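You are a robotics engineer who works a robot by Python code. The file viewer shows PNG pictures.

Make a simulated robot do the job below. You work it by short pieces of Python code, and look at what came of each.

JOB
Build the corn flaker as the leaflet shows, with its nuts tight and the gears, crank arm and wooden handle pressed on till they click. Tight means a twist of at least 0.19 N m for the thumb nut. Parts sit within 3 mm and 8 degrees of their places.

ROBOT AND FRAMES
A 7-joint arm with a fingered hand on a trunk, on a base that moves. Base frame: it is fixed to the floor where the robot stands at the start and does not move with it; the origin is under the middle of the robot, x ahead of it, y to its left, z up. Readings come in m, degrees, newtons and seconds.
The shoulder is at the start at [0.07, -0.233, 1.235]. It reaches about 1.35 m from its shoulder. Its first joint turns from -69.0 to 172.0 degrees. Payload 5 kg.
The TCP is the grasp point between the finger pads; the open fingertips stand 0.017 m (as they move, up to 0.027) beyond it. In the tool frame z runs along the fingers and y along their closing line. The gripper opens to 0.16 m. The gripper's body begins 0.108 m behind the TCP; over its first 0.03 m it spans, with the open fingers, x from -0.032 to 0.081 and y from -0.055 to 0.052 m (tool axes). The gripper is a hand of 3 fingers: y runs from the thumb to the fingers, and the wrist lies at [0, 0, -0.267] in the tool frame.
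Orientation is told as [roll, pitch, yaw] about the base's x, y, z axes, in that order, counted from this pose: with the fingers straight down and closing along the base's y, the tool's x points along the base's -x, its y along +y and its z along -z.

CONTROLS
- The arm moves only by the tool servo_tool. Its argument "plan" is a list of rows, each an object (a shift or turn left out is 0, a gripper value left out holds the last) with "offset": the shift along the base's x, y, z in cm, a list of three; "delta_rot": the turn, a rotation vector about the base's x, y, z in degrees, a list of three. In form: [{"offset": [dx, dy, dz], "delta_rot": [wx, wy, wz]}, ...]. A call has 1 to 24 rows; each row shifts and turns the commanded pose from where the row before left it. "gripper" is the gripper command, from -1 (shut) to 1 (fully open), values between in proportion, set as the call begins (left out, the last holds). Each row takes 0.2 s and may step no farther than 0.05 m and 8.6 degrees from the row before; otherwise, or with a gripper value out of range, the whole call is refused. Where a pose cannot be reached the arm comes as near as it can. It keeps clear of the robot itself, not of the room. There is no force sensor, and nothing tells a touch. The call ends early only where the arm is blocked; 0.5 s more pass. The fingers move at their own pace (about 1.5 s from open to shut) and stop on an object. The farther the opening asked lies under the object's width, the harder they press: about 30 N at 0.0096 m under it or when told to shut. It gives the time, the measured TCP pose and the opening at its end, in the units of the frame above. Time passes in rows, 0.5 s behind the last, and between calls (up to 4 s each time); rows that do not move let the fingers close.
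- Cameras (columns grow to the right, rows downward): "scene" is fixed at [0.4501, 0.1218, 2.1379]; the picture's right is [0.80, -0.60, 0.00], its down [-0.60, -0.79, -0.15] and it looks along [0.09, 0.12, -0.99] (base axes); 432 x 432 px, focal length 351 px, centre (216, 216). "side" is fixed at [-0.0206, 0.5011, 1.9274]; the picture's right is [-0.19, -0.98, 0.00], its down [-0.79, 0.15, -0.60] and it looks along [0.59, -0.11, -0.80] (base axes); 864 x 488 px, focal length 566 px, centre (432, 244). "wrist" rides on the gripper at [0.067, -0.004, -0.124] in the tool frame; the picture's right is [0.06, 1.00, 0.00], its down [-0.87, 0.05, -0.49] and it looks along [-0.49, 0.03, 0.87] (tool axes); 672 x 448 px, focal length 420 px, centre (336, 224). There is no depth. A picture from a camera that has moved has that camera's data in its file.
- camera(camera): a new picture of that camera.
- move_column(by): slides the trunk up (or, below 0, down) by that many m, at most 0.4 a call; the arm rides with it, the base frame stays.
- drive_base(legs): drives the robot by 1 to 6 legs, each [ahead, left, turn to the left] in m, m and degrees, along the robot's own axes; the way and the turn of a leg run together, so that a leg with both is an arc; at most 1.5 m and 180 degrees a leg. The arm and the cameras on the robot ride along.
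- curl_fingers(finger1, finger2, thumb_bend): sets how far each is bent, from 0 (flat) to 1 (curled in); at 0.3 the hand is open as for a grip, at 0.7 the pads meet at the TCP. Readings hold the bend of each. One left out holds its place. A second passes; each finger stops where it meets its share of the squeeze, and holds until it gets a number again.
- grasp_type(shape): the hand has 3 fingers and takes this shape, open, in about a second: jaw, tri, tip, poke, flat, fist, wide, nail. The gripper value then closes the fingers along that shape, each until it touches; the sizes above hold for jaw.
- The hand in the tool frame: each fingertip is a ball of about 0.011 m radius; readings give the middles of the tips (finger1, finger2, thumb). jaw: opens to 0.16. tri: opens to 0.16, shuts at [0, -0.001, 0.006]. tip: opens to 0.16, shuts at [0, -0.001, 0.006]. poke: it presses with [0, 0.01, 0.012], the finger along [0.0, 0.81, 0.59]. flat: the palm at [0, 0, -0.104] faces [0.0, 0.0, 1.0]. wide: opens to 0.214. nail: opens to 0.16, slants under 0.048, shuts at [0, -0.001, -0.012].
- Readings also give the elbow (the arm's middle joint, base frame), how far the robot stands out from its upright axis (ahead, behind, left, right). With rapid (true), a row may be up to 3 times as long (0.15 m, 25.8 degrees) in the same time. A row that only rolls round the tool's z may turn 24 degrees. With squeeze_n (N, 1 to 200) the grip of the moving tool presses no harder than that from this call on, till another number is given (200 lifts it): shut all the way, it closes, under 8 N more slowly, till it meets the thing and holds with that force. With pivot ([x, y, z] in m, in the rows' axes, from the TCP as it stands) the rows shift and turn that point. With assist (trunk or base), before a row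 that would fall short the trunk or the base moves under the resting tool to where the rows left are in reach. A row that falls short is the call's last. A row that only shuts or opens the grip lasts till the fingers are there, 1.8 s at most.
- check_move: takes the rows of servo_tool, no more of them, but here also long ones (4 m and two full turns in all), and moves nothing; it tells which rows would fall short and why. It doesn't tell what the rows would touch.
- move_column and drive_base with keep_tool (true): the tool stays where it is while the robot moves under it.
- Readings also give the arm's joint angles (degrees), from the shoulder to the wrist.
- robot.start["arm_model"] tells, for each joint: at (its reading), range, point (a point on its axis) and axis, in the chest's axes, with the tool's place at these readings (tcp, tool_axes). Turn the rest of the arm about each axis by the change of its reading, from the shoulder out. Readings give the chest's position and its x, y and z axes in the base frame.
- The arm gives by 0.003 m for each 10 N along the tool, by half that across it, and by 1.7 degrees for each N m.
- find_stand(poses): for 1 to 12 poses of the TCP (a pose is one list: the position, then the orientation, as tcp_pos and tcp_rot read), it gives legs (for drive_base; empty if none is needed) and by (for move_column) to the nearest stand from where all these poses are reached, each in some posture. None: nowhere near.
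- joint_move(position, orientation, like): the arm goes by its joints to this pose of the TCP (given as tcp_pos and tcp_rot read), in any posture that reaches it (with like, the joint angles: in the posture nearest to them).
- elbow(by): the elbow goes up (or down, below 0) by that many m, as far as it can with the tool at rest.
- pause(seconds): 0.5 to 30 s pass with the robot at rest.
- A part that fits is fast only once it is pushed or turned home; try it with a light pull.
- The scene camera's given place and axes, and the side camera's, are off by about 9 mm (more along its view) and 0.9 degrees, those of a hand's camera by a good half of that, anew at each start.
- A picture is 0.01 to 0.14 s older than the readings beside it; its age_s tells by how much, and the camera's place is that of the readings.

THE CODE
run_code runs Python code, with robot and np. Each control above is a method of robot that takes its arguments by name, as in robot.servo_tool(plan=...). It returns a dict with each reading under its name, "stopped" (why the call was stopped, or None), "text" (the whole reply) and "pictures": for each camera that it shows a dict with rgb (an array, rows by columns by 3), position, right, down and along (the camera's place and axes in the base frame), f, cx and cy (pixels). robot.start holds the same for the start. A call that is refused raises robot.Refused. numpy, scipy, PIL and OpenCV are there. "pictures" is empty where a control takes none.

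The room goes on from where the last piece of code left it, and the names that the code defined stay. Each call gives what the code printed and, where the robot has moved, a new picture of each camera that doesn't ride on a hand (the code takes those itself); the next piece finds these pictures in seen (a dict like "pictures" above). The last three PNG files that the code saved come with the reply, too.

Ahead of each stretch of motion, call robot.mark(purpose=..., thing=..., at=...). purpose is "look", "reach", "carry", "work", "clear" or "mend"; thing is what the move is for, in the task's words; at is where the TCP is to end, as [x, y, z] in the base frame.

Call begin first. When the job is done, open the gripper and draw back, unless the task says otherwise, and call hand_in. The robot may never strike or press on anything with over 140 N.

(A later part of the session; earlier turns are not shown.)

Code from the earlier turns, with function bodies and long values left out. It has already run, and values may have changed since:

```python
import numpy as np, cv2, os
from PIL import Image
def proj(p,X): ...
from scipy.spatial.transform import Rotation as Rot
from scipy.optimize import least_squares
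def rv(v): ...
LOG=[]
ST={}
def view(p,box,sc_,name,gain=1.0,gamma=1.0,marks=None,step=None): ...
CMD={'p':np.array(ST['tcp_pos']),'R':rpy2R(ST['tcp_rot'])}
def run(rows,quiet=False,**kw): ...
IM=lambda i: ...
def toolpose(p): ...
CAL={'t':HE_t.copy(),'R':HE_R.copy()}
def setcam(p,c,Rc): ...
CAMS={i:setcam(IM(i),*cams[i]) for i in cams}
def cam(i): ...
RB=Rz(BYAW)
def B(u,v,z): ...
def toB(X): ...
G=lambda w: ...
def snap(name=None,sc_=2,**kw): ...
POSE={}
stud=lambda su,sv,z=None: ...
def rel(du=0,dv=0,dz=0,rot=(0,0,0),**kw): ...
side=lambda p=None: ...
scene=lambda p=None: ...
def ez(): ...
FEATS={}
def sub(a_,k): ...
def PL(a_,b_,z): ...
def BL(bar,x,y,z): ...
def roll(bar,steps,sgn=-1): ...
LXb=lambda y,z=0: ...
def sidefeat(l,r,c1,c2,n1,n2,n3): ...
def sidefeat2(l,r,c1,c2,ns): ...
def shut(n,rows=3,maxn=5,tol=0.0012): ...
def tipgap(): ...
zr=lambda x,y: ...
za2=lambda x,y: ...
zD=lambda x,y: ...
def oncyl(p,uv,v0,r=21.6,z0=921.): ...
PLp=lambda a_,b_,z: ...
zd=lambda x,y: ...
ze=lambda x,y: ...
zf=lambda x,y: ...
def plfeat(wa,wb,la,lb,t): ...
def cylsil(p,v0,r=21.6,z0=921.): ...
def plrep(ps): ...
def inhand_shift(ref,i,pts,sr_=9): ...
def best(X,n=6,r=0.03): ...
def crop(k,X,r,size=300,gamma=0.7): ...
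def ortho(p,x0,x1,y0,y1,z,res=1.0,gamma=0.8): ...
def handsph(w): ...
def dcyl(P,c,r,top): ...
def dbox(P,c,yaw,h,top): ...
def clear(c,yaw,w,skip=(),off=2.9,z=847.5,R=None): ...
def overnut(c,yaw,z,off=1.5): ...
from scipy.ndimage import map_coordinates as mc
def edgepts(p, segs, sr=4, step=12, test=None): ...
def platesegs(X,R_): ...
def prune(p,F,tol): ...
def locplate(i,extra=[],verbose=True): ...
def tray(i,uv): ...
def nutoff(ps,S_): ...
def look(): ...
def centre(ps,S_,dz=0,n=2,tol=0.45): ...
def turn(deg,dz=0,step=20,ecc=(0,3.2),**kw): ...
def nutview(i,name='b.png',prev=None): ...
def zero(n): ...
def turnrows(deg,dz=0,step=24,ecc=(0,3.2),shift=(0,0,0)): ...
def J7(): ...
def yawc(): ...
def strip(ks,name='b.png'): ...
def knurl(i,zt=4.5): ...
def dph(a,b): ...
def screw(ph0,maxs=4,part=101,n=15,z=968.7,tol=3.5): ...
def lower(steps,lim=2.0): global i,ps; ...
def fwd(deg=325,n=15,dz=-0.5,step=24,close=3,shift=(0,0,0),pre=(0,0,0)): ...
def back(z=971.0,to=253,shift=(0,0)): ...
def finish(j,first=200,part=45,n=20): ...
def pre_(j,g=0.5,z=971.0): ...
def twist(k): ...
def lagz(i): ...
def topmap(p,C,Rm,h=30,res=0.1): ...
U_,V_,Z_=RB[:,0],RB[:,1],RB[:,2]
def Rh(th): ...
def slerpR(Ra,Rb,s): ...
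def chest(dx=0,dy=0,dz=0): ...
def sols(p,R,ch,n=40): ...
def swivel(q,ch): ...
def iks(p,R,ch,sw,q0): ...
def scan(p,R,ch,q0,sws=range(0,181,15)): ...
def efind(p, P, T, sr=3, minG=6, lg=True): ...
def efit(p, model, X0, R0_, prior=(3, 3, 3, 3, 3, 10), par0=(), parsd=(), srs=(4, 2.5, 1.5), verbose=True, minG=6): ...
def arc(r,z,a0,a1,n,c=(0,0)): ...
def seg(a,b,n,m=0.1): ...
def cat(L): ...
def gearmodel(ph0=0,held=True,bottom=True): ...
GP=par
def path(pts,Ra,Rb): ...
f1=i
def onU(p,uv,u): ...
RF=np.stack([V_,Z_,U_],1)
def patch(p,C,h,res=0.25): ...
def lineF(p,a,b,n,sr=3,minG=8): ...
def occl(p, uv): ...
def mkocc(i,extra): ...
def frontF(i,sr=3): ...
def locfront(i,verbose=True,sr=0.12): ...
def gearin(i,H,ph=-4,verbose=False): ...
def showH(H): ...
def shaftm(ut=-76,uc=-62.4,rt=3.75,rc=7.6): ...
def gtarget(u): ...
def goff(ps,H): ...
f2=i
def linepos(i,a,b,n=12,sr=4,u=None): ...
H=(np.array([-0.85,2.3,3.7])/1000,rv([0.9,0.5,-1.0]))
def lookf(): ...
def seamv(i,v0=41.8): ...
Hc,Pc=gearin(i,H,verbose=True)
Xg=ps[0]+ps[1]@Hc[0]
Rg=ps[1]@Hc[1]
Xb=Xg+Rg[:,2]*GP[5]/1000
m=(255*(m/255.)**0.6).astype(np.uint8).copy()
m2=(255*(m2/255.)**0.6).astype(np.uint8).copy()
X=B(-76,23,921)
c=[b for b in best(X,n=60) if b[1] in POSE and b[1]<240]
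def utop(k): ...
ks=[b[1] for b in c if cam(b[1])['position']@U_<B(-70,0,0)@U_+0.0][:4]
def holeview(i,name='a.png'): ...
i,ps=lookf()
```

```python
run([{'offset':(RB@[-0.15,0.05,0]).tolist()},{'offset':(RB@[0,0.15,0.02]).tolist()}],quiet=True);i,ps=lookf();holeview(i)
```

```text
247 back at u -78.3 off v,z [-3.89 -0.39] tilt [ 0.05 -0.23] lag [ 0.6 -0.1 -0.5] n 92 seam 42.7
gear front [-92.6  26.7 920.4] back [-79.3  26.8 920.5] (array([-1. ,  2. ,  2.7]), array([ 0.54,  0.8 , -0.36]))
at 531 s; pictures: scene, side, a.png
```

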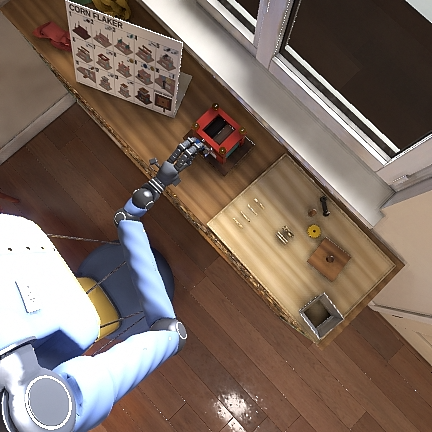

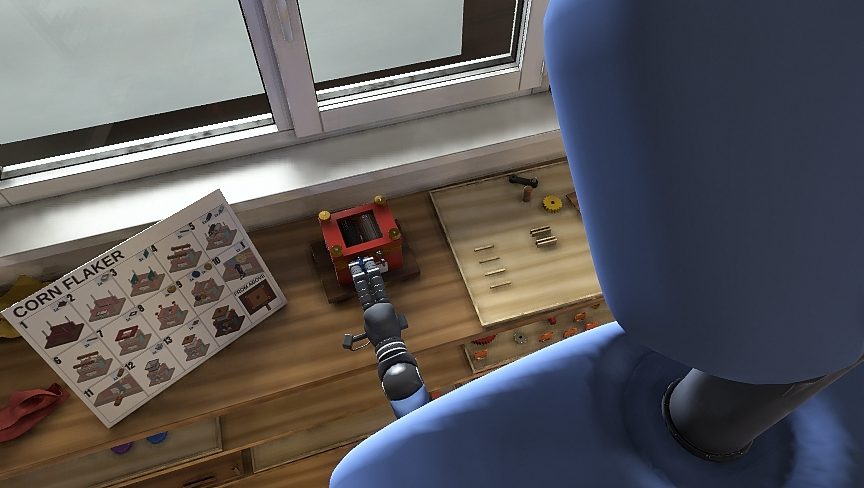

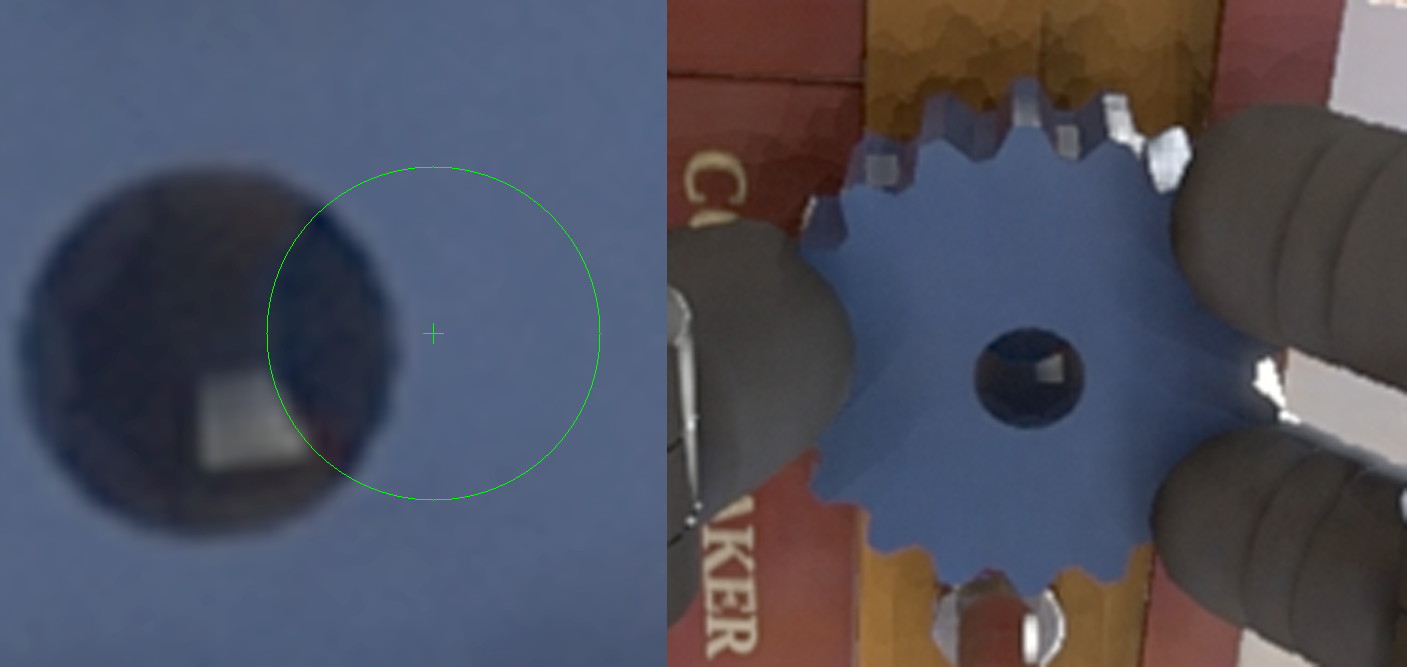

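```python
robot.mark(purpose='work',thing='blue gear',at=B(-81,27,918).tolist())
rel(4.5,-0.2,-0.3,quiet=True,v=0.003,ease=False);i,ps=lookf();holeview(i)
```

```text
248 back at u -77.5 off v,z [-4.33 -0.13] tilt [ 0.11 -0.06] lag [-3.1  0.6 -0.4] n 92 seam 42.8
gear front [-92.   27.1 920.2] back [-78.7  26.8 920.2] (array([-1.1,  2.1,  2.4]), array([ 1.01, -0.83, -0.57]))
at 532 s; pictures: scene, side, a.png
```

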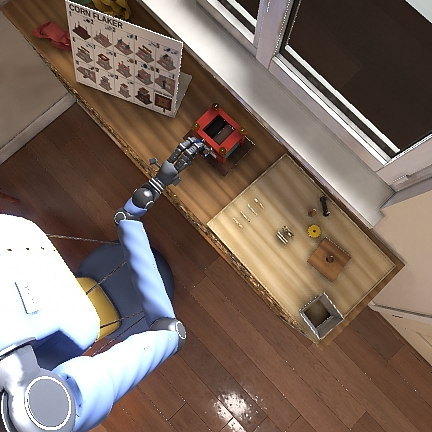

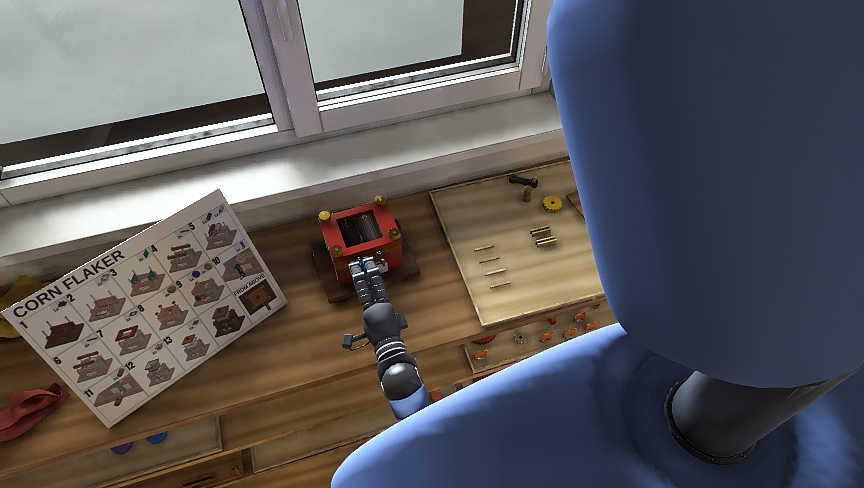

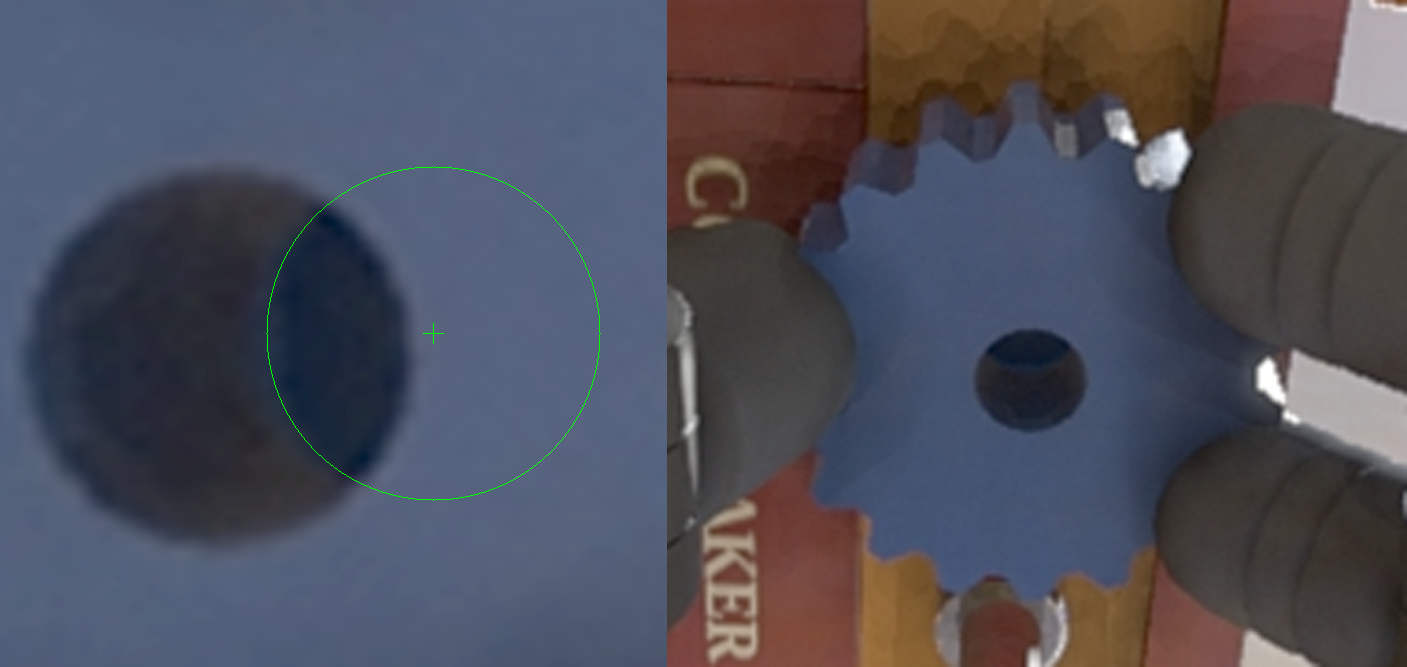

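```python
run([{'offset':(RB@[-0.1,-0.06,0]).tolist()},{'offset':(RB@[0.0,-0.07,0.0]).tolist()},{'offset':(RB@[0.1,0,0.0]).tolist()}],quiet=True);i,ps=lookf();holeview(i)
```

```text
249 back at u -74.5 off v,z [-2.94  0.19] tilt [ 0.06 -0.25] lag [-0.2  0.4 -0.7] n 92 seam 42.5
gear front [-88.8  25.7 919.9] back [-75.5  25.6 920. ] (array([-1.1,  2. ,  2.8]), array([ 0.41,  0.03, -0.17]))
at 533 s; pictures: scene, side, a.png
```

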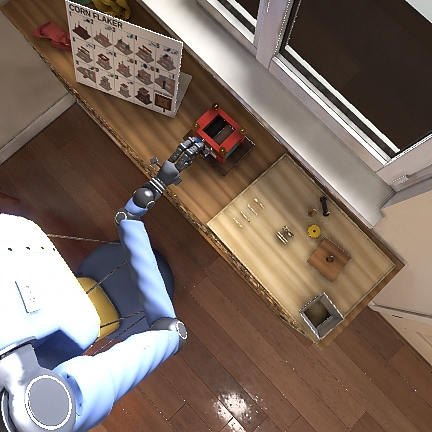

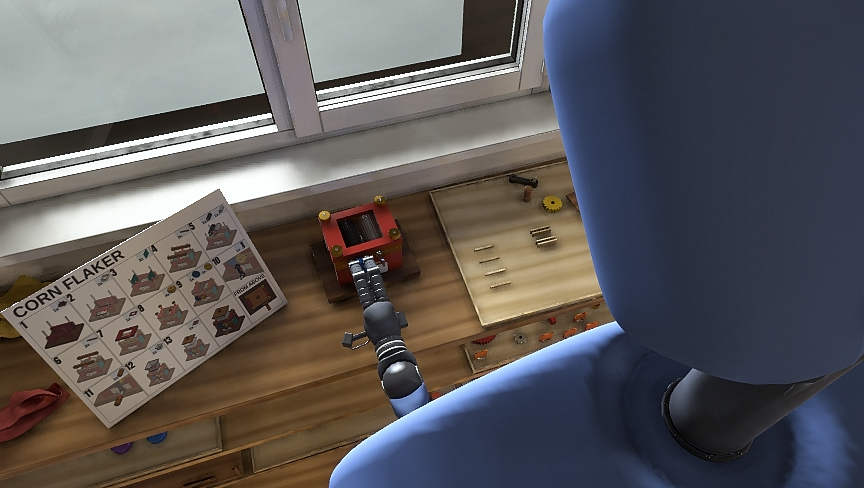

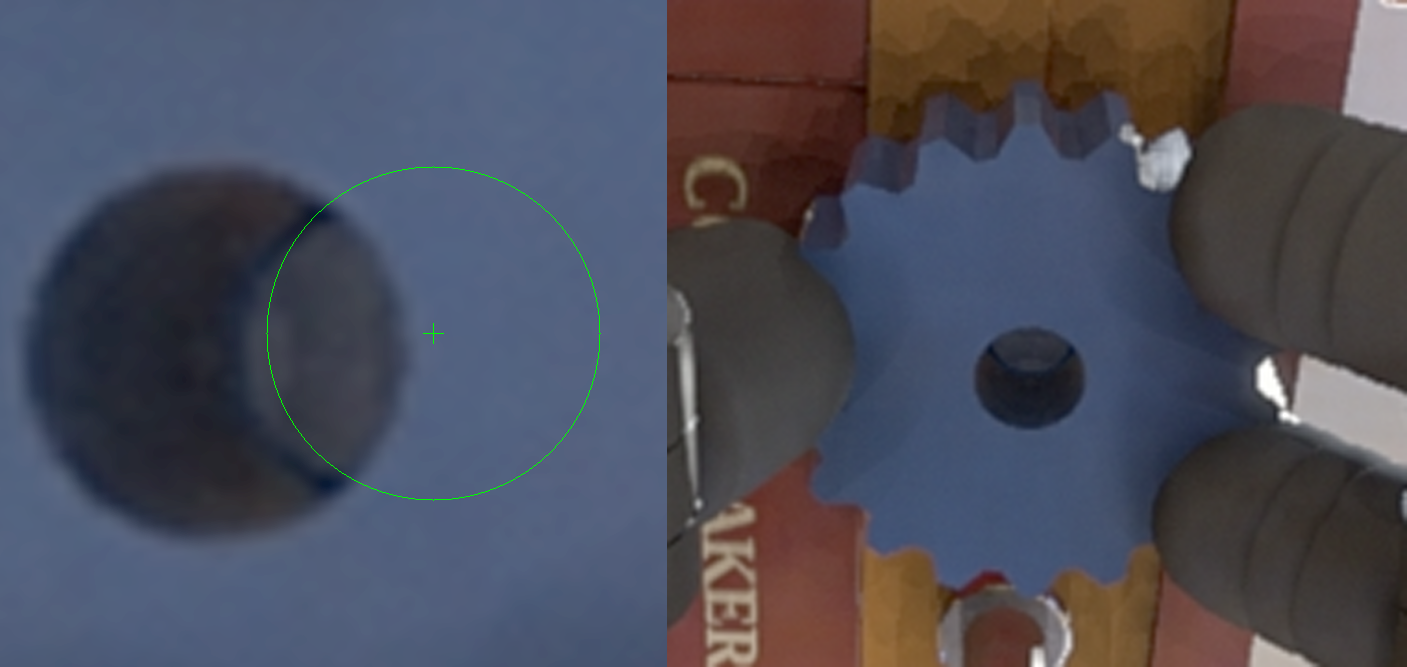

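```python
rel(8,0,0.2,quiet=True,v=0.004,ease=False);i,ps=lookf();holeview(i,'b.png')
rel(5,0,0,quiet=True,v=0.003,ease=False);i,ps=lookf();holeview(i);print(ST['fingertips'])
```

```text
250 back at u -66.0 off v,z [-1.84 -0.64] tilt [ 0.02 -0.5 ] lag [ 0.4 -0.7 -0.1] n 93 seam 42.0
gear front [-80.3  24.5 920.7] back [-67.   24.5 920.7] (array([-1.1,  2. ,  2.7]), array([ 0.79,  0.01, -0.13]))
251 back at u -63.9 off v,z [-1.22 -0.37] tilt [ 0.15 -0.72] lag [-2.6 -1.4 -0.4] n 93 seam 41.4
gear front [-78.5  23.8 920.3] back [-65.2  24.  920.4] (array([-1.1,  1.9,  2.4]), array([ 0.77,  0.7 , -0.22]))
[[0.0144, 0.0225, 0.005], [-0.015, 0.0257, 0.0048], [-0.0005, -0.0263, 0.0038]]
at 535 s; pictures: scene, side, b.png, a.png
```

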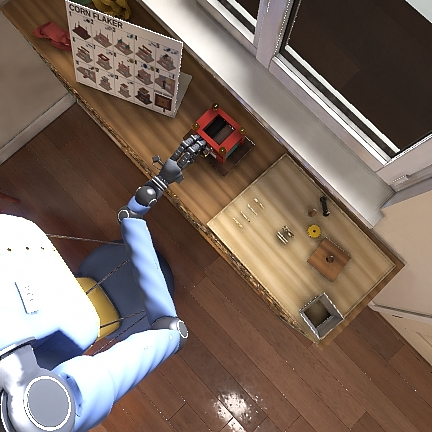

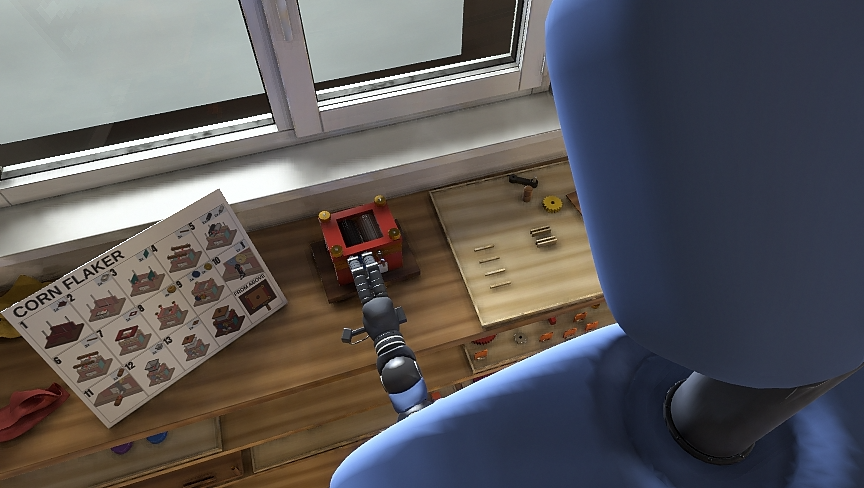

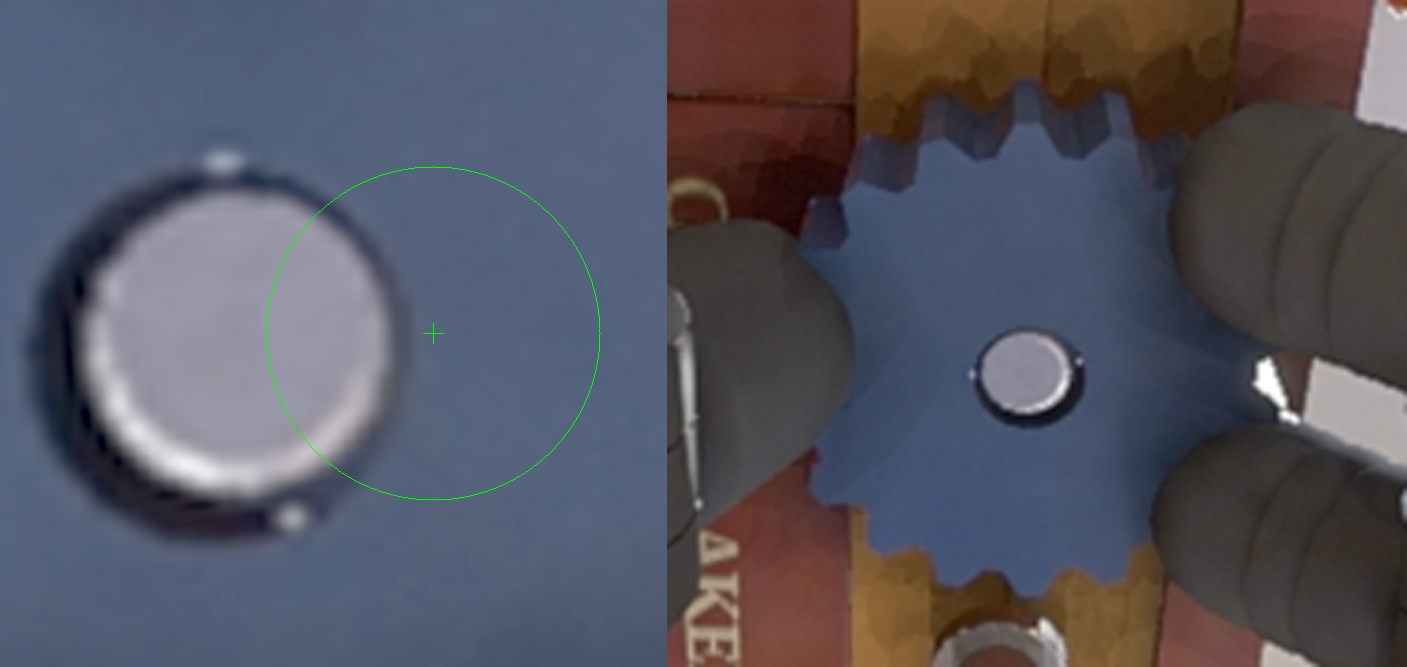

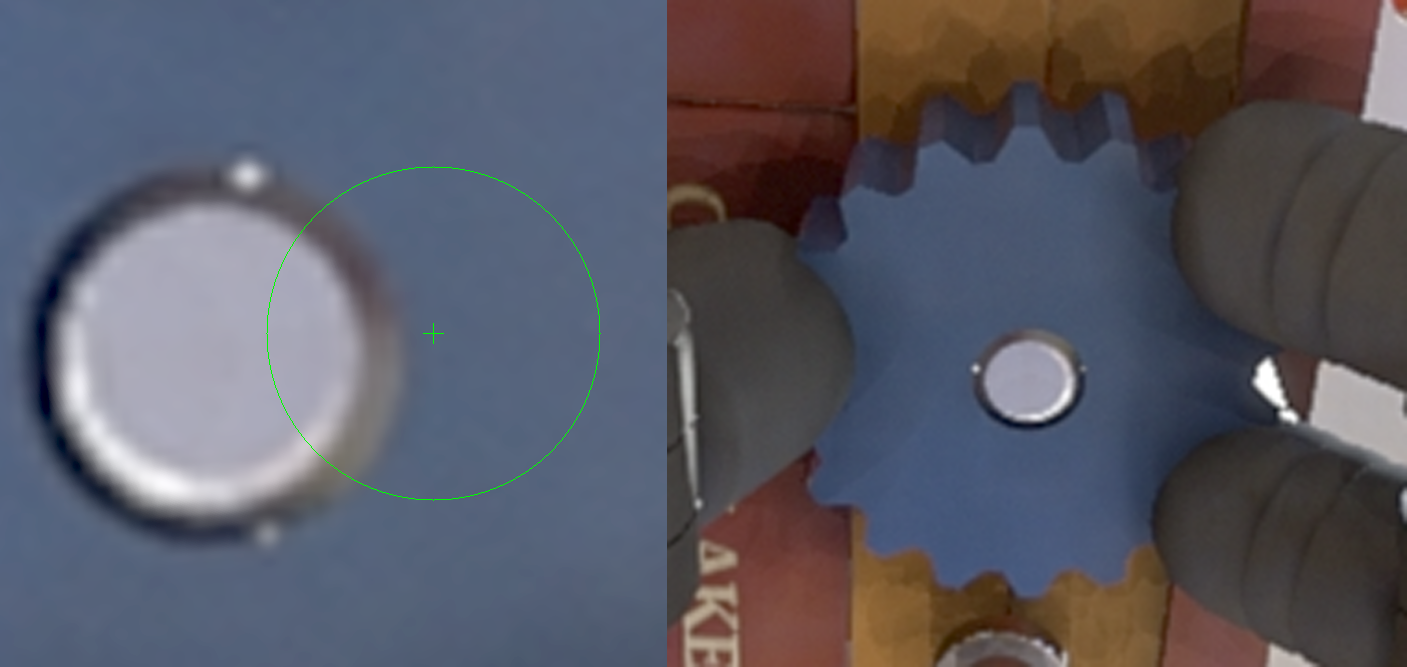

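```python
rel(6,-0.6,0,quiet=True,v=0.002,ease=False);i,ps=lookf();holeview(i);print(ST['fingertips'])
```

```text
252 back at u -63.3 off v,z [-4.97  0.95] tilt [-0.03 -0.43] lag [-8.   3.  -1.7] n 93 seam 42.6
gear front [-74.9  27.  919.6] back [-61.7  26.3 920.3] (array([-1.7,  2.4,  5.4]), array([-2.08, -3.14, -1.37]))
[[0.0151, 0.0223, 0.0045], [-0.0151, 0.027, 0.0058], [0.0, -0.025, 0.0042]]
at 536 s; pictures: scene, side, a.png
```

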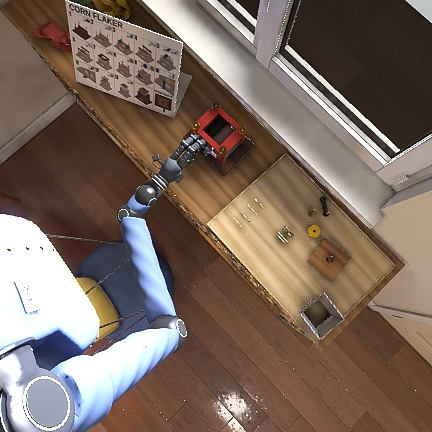

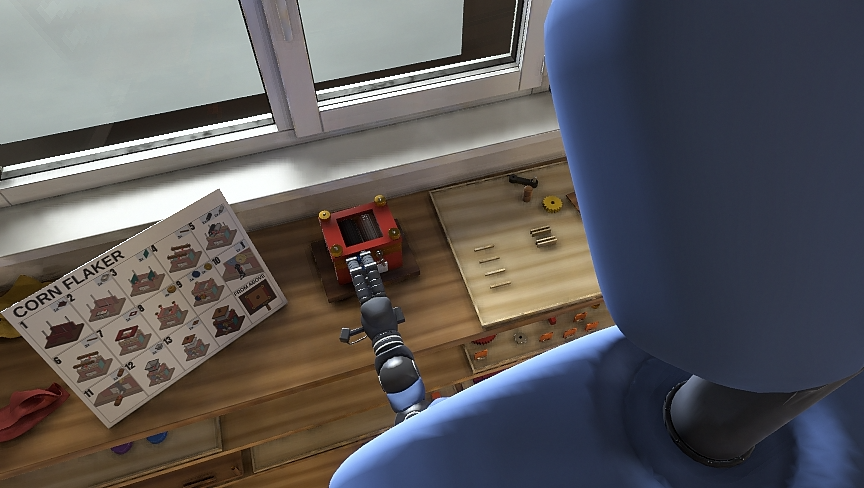

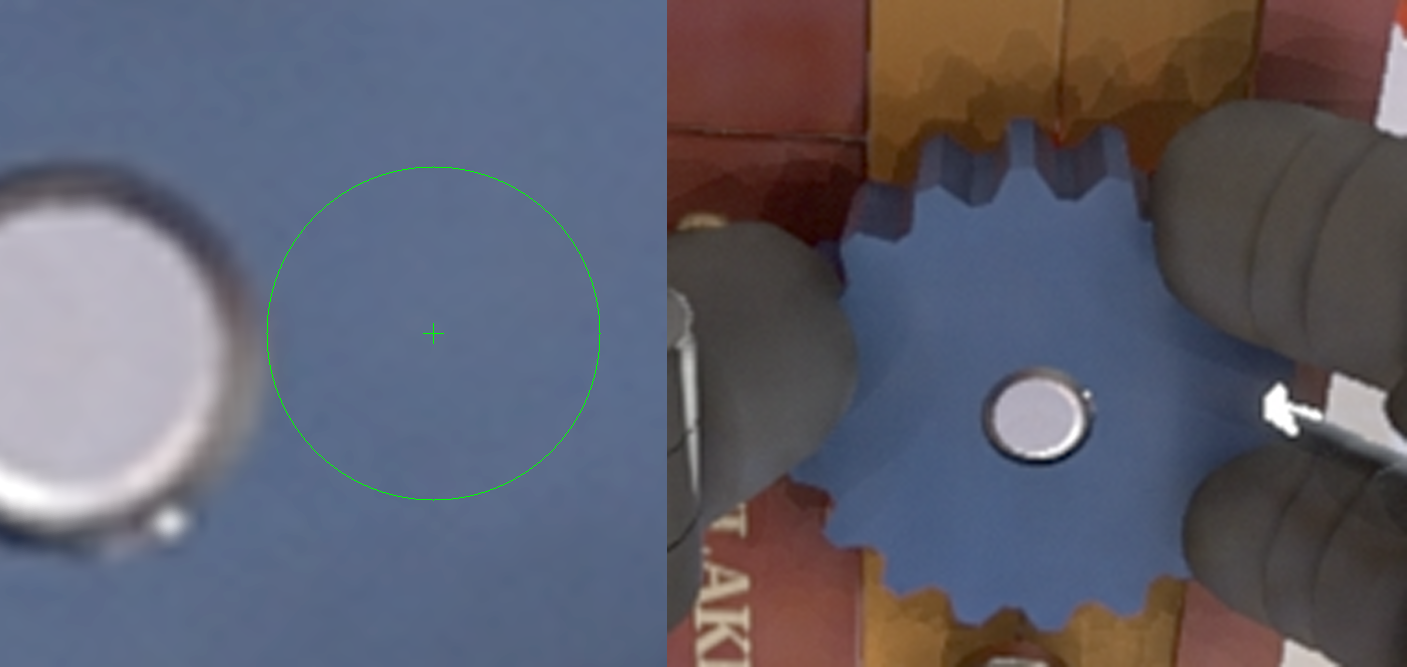

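```python
for k in range(247,253): print(k,'FK',toB(toolpose(LOG[k])[0]),'loc',toB(POSE[k][0]),'cmd',toB(LOG[k]['cmd'][0]),Rot.from_matrix(RB.T@POSE[k][1]@toolpose(LOG[k])[1].T@RB).as_rotvec(degrees=True).round(2))
s_=side(seen['side']);sc_n=scene(seen['scene'])
brd=np.array([B(-85,109,840.4),B(85,109,840.4),B(85,-109,840.4),B(-85,-109,840.4),B(-85,109,840.4)])
a=view(s_,(300,180,440,320),6,None,gamma=0.7,marks=[brd]+[stud(a_,b_) for a_ in(-1,1) for b_ in(-1,1)])
b=view(sc_n,(170,90,270,190),8.4,None,gamma=0.7,marks=[brd]+[stud(a_,b_) for a_ in(-1,1) for b_ in(-1,1)])
Image.fromarray(np.hstack([a,b])).save('a.png');view(cam(252),(0,0,672,448),2,'b.png',gamma=0.8,marks=[q for f in FEATS[252] for q in np.reshape(f[1],(-1,2))])
```

```text
247 FK [-92.6  25.9 918.2] loc [-95.2  27.7 918.4] cmd [-95.8  27.8 918.9] [-0.13 -0.02  0.24]
248 FK [-92.1  25.6 917.3] loc [-94.4  28.2 918.1] cmd [-91.3  27.6 918.6] [-0.09 -0.06  0.21]
249 FK [-88.9  25.4 916.9] loc [-91.5  26.7 917.8] cmd [-91.3  26.3 918.6] [-0.06 -0.08  0.19]
250 FK [-81.9  24.  917.5] loc [-83.   25.6 918.7] cmd [-83.3  26.3 918.8] [-0.13 -0.14  0.45]
251 FK [-79.5  23.9 917.7] loc [-80.9  24.9 918.4] cmd [-78.3  26.3 918.8] [-0.16 -0.11  0.49]
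252 FK [-77.8  26.8 916.3] loc [-80.3  28.7 917.1] cmd [-72.3  25.7 918.8] [-0.09 -0.13  0.39]
at 536 s; pictures: a.png, b.png
```

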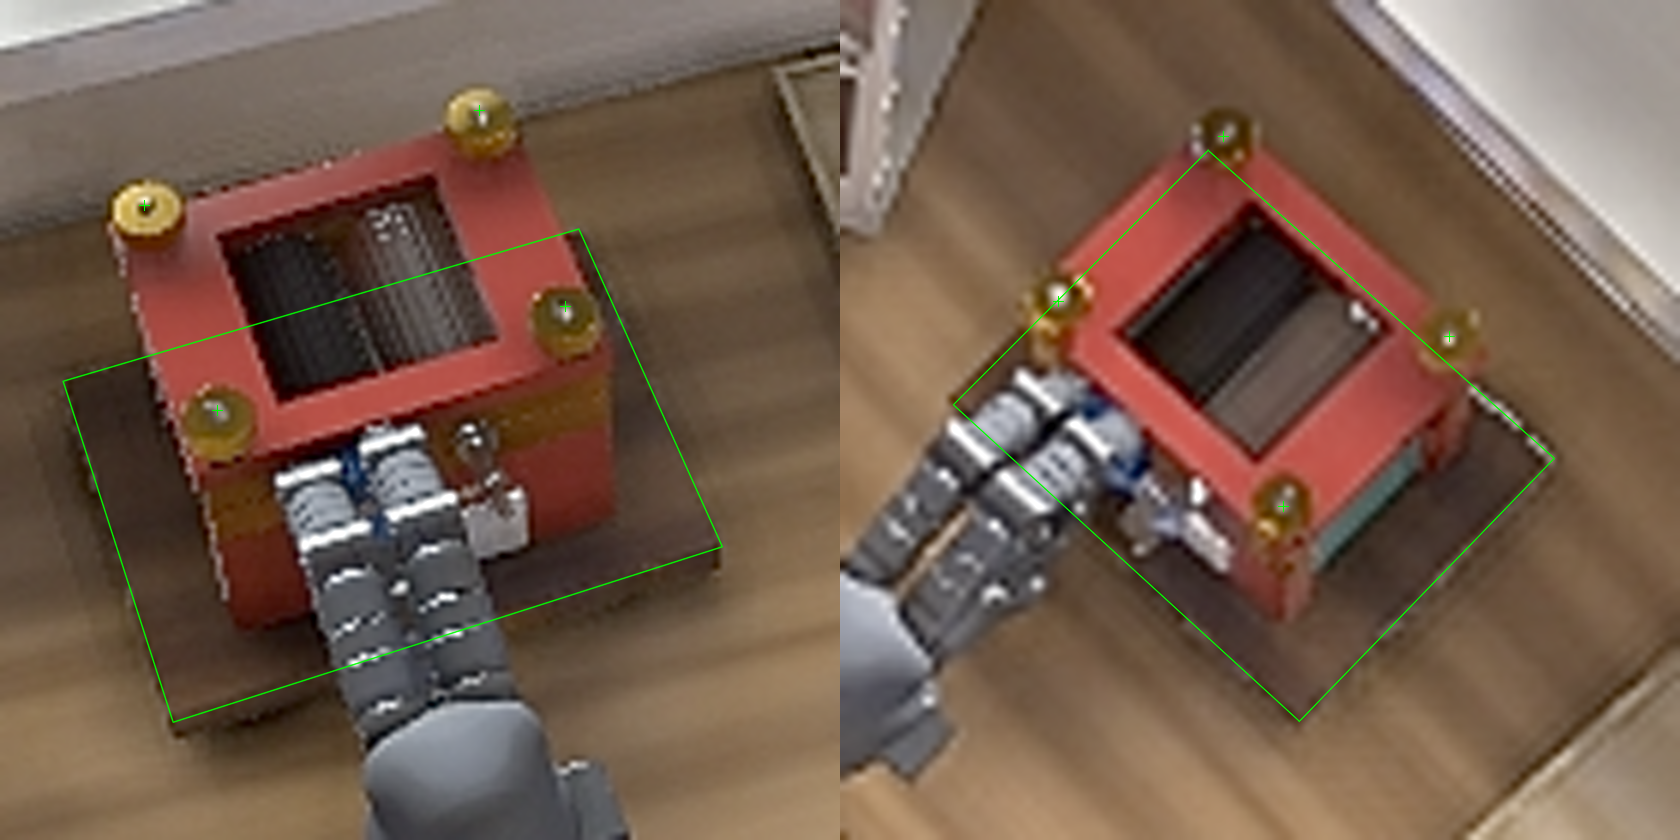

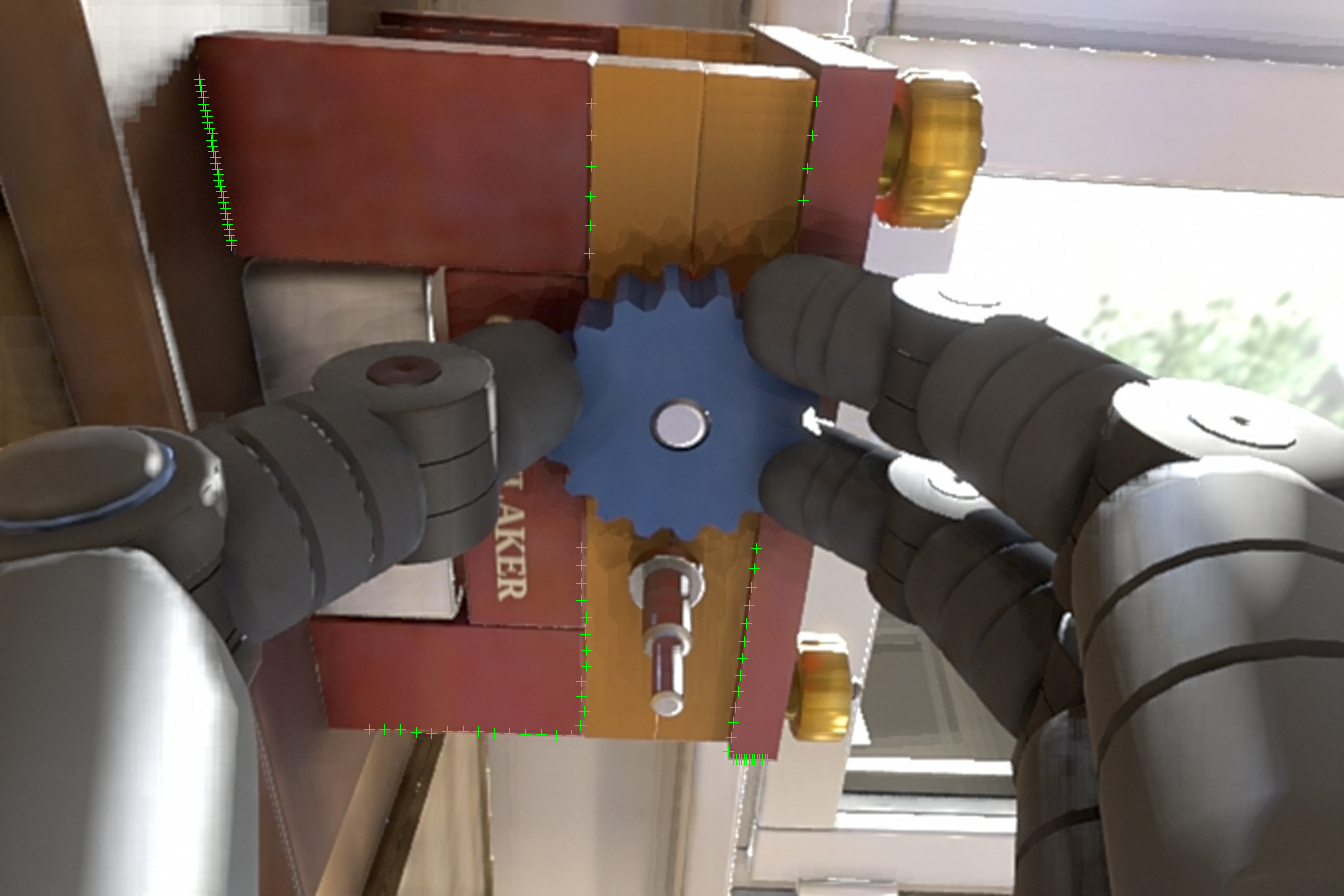

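```python
rel(-12,0,0,quiet=True,v=0.004,ease=False);i,ps=lookf()
H2=(np.array([-2.5,2.2,4.5])/1000,H[1]);view(cam(i),(200,80,480,360),3.5,'a.png',gamma=0.7);print(ST['fingertips'],toB(toolpose(LOG[i])[0]))
```

```text
253 back at u -71.2 off v,z [-7.37 -1.9 ] tilt [ 0.02 -0.72] lag [-3.9  5.3  1.1] n 93 seam 38.1
[[0.015, 0.0108, 0.0034], [-0.0143, 0.025, 0.0062], [-0.0005, -0.0198, 0.0027]] [-83.7  26.7 919.2]
at 540 s; pictures: scene, side, a.png
```

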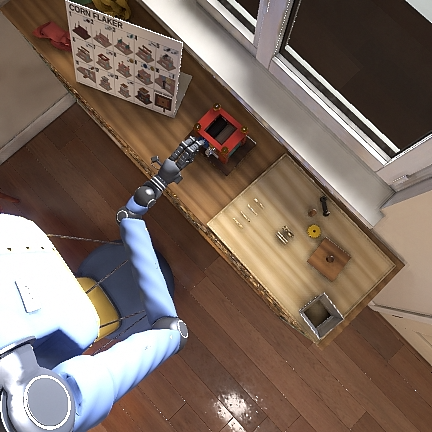

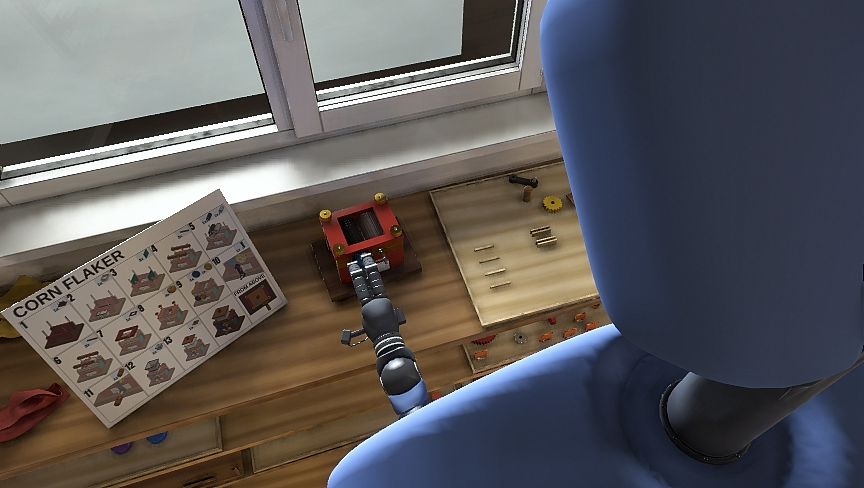

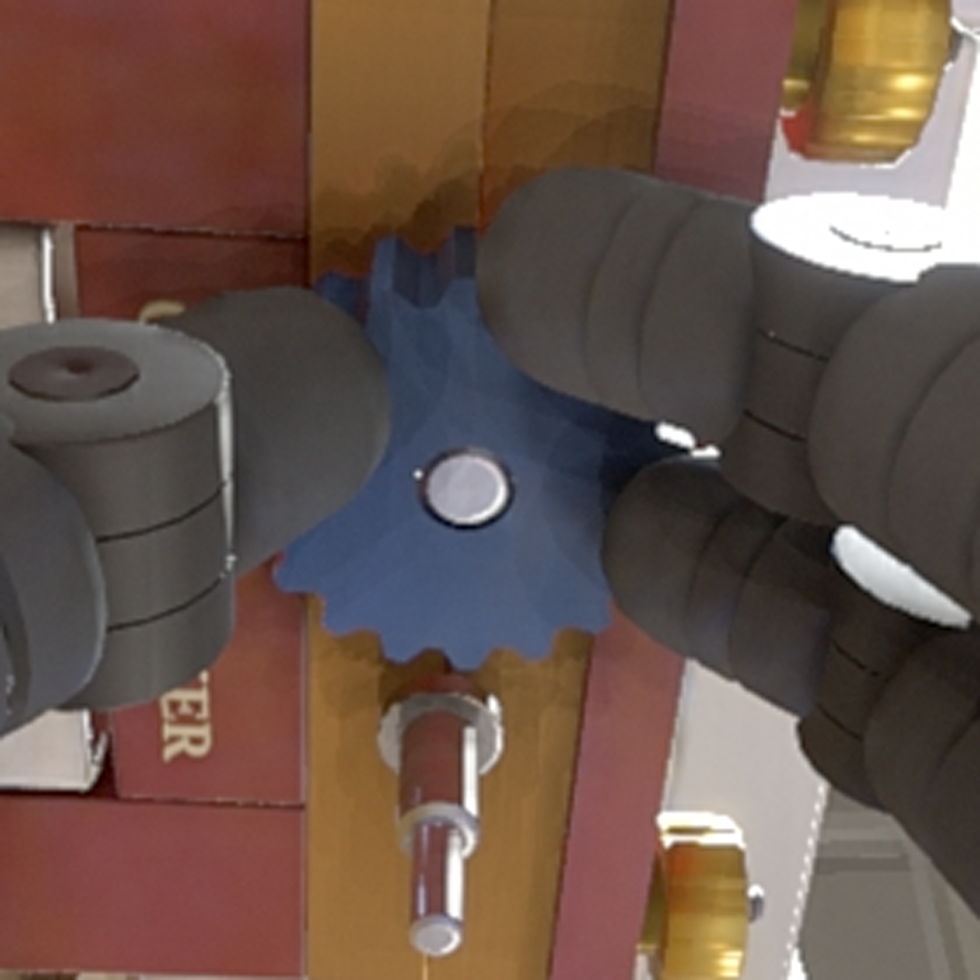

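```python
robot.mark(purpose='mend',thing='blue gear',at=CMD['p'].tolist())
run(zero(2),gripper=G(0.052),squeeze_n=200)
i=snap('b.png',gamma=0.8)
s_=side(seen['side']);print(toB(toolpose(LOG[i])[0]))
```

```text
t 540.8 tcp [0.6874 0.5191 0.9188] [90.9, 0.1, -80.3] err mm [ 2.9 -2.4  0. ] deg [ 0.04  0.04 -0.28] w 0.0521 q [15.9, 10.7, -79.6, 90.5, 67.2, -12.8, 12.9]
snap 254 pose [687.2 519.4 918.3] [ 90.91   0.07 -80.27] vs cmd [ 2.8 -2.1 -0.5] [ 0.01  0.03 -0.25]
[-82.   23.1 918.3]
at 541 s; pictures: scene, side, b.png
```

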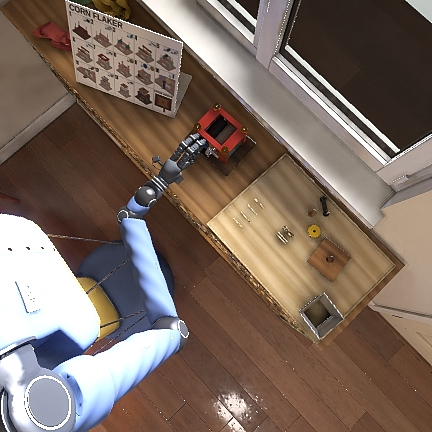

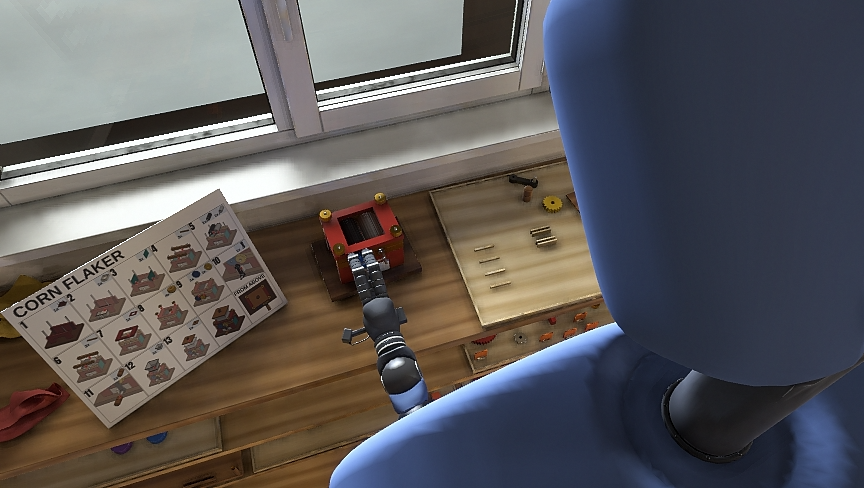

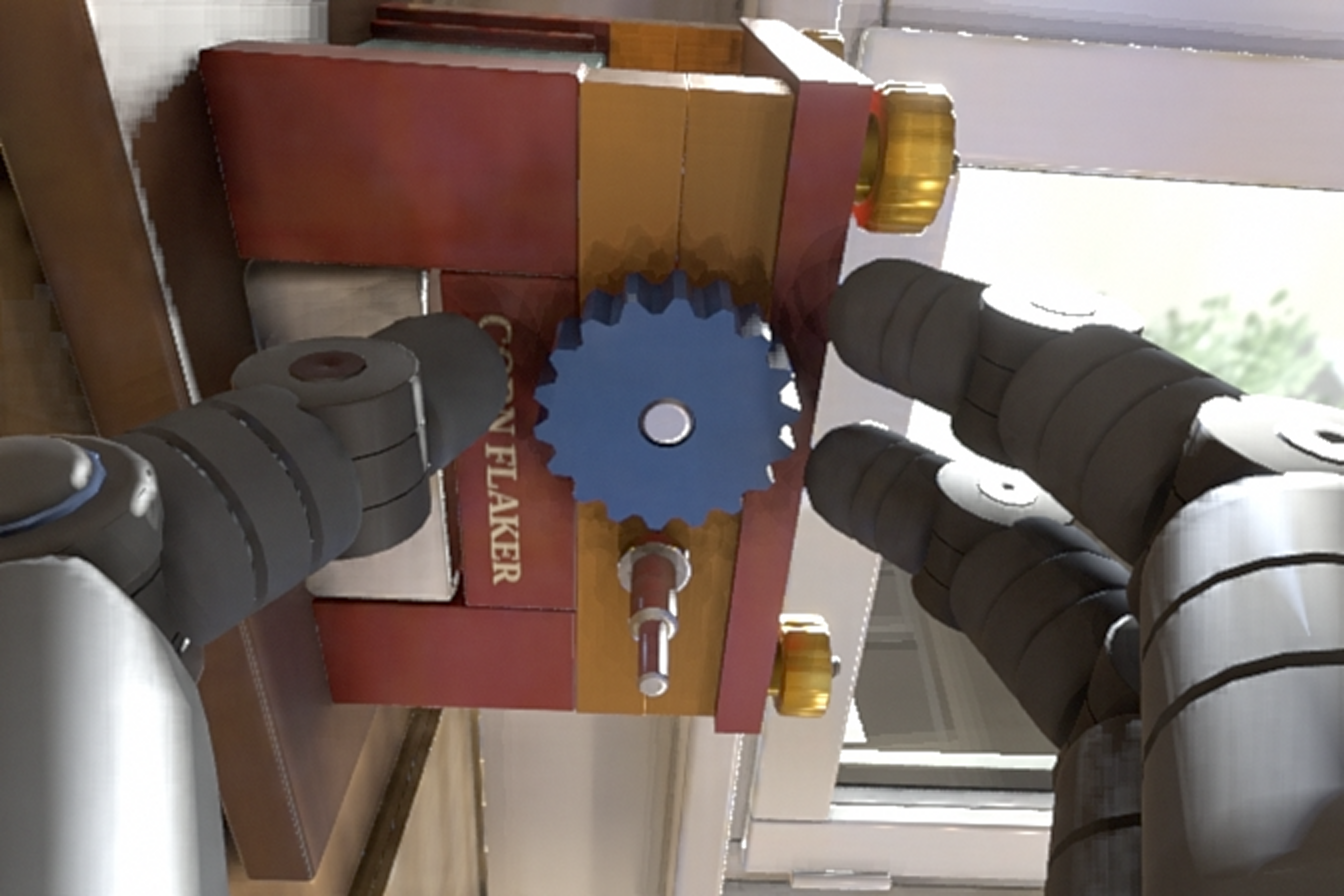

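```python
def ridge(p,a,b,n,sr=3):
    P,T=seg(a,b,n,0.0);img=np.log(p['rgb'].astype(np.float32).sum(2)+30);out=[]
    for X in P:
        uv=proj(p,X);t=proj(p,X+T[0]*1e-3)-uv;t/=np.linalg.norm(t);nn=np.array([-t[1],t[0]]);ks=np.arange(-sr-3,sr+3.01,0.25)
        if min(uv[0],uv[1],672-uv[0],448-uv[1])<sr+4: continue
        pr=np.median([mc(img,[uv[1]-.5+ks*nn[1]+j*t[1],uv[0]-.5+ks*nn[0]+j*t[0]],order=1) for j in range(-3,4)],0)
        g=(pr[:-16]+pr[16:])/2-pr[8:-8];m=g.argmax()
        if m in(0,len(g)-1) or g[m]<0.06: continue
        out.append(uv+nn*(ks[8+m]+0.25*sub(g,m)))
    return out
FP=dict(sL=41.8,sR=-41.0,wL=77.0,wR=-75.5,pL=78.8,pR=-77.5,zt=902.7,zb=840.3,pb=939.1,pt=950.4)
def flines(f):
    w,pu=-57.6,-61.7
    return {'walltop':[(w,-72,f['zt']),(w,72,f['zt']),24],'plbot':[(pu,-75,f['pb']),(pu,75,f['pb']),24],'pltop':[(pu,-50,f['pt']),(pu,50,f['pt']),14],'botL':[(w,45,f['zb']),(w,72,f['zb']),8],'botR':[(w,-45,f['zb']),(w,-72,f['zb']),5],
     'wR':[(w,f['wR'],845),(w,f['wR'],900),12],'wL':[(w,f['wL'],845),(w,f['wL'],900),12],'pR':[(pu,f['pR'],940.5),(pu,f['pR'],949),4],'pL':[(pu,f['pL'],940.5),(pu,f['pL'],949),4],
     'sL':[(w,f['sL'],881),(w,f['sL'],900),8],'sR':[(w,f['sR'],881),(w,f['sR'],900),6]}
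def ffind(p,f,sr,Bf=None,skip=()):
    Bf=Bf or B;out={}
    for nm,(a,b,n) in flines(f).items():
        if nm in skip: continue
        if nm[0]=='s': uv=ridge(p,Bf(*a),Bf(*b),n,sr)
        else:
            P,T=seg(Bf(*a),Bf(*b),n,0.0);uv=list(efind(p,P,T,sr,8)[1])
        uv=[q for q in uv if not occl(p,q)]
        if uv: out[nm]=np.array(uv)
    return out
def lres(p,A,Bq,uv):
    a,b=proj(p,A),proj(p,Bq);t=(b-a)/np.linalg.norm(b-a);return (uv-a)@np.array([-t[1],t[0]])
def mkcam(i,x,prior=None):
    p0,Ra=prior or toolpose(IM(i));Rt=rv(x[3:6])@Ra;return setcam(IM(i),p0+x[:3]/1000+Rt@CAL['t'],Rt@CAL['R'])
ks=[f1,f2,244,246,247,249,250,251];OB={k:ffind(cam(k),FP,3) for k in ks};nm_=list(FP);x0=np.array([FP[k] for k in nm_])
def E(x,ret=False):
    f=dict(zip(nm_,x0+x[:10]));L=flines(f);r=[];g=x[10:16]
    for j,k in enumerate(ks):
        p=mkcam(k,x[16+6*j:22+6*j]+g)
        for n_,uv in OB[k].items():
            e=lres(p,B(*L[n_][0]),B(*L[n_][1]),uv);r.append(e/0.35)
            if ret and k in(f1,251): print(k,n_,len(e),np.round(np.median(e),2),np.round(e.std(),2))
    sd=np.tile([0.6,0.6,0.6,0.1,0.1,0.1],len(ks))
    return np.r_[np.concatenate(r),x[:10]/[1,1,1,1,.5,.5,.3,.3,.3,.3],g/[1.5,1.5,1.5,.2,.2,.2],x[16:]/sd,(x[0]+x0[0]+x[1]+x0[1]-x[2]-x0[2]-x[3]-x0[3])/0.3]
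x=least_squares(E,np.zeros(16+6*len(ks)),loss='soft_l1',f_scale=1.5).x;E(x,True)
FP=dict(zip(nm_,np.round(x0+x[:10],2)));print(FP);GB=x[10:16];print('bias',(GB[:3]@RB).round(2),(GB[3:]@RB).round(2))
for j,k in enumerate(ks):
    y=x[16+6*j:22+6*j]+GB;pt,Rt=toolpose(LOG[k]);POSE[k]=(pt+y[:3]/1000,rv(y[3:])@Rt);CAMS[k]=mkcam(k,y);print(k,toB(POSE[k][0]),(y[:3]@RB).round(1),(y[3:]@RB).round(2))
```

```text
242 walltop 9 -0.08 0.37
242 plbot 8 0.29 0.25
242 pltop 6 -0.08 0.18
242 botL 1 -0.18 0.0
242 pR 1 -1.16 0.0
242 sL 8 0.11 0.43
251 walltop 14 -1.47 1.09
251 plbot 14 0.17 0.27
251 pltop 2 0.3 0.38
251 botL 8 0.1 0.26
251 botR 3 -0.66 0.07
251 wR 12 -0.07 0.37
251 wL 12 -0.23 0.19
251 pR 4 -0.29 0.13
251 pL 4 -0.25 0.21
251 sL 8 2.02 0.49
251 sR 6 0.21 0.43
{'sL': np.float64(40.87), 'sR': np.float64(-43.51), 'wL': np.float64(77.17), 'wR': np.float64(-75.49), 'pL': np.float64(79.09), 'pR': np.float64(-77.39), 'zt': np.float64(902.65), 'zb': np.float64(840.49), 'pb': np.float64(938.6), 'pt': np.float64(950.6)}
bias [-0.82  0.89  0.57] [0.01 0.04 0.08]
242 [-141.    -1.6  923.3] [-0.7  1.4 -0.2] [0.05 0.01 0.02]
243 [-99.4  21.1 917.7] [-0.6  1.3  0.8] [-0.04  0.01 -0.04]
244 [-95.8  23.6 917.4] [-0.6  0.5  0.6] [0.11 0.02 0.  ]
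246 [-94.4  24.2 917.5] [-1.7  0.9  1.2] [ 0.06 -0.01  0.27]
247 [-94.   26.2 918.2] [-1.4  0.3 -0. ] [-0.1   0.07  0.36]
249 [-90.4  25.8 917.7] [-1.4  0.4  0.7] [0.05 0.05 0.12]
250 [-81.8  25.2 918.5] [0.1 1.1 0.9] [-0.02  0.06  0.13]
251 [-79.9  25.2 918.2] [-0.4  1.3  0.5] [-0.03  0.1  -0.04]
at 541 s; pictures: none, as the robot has not moved
```

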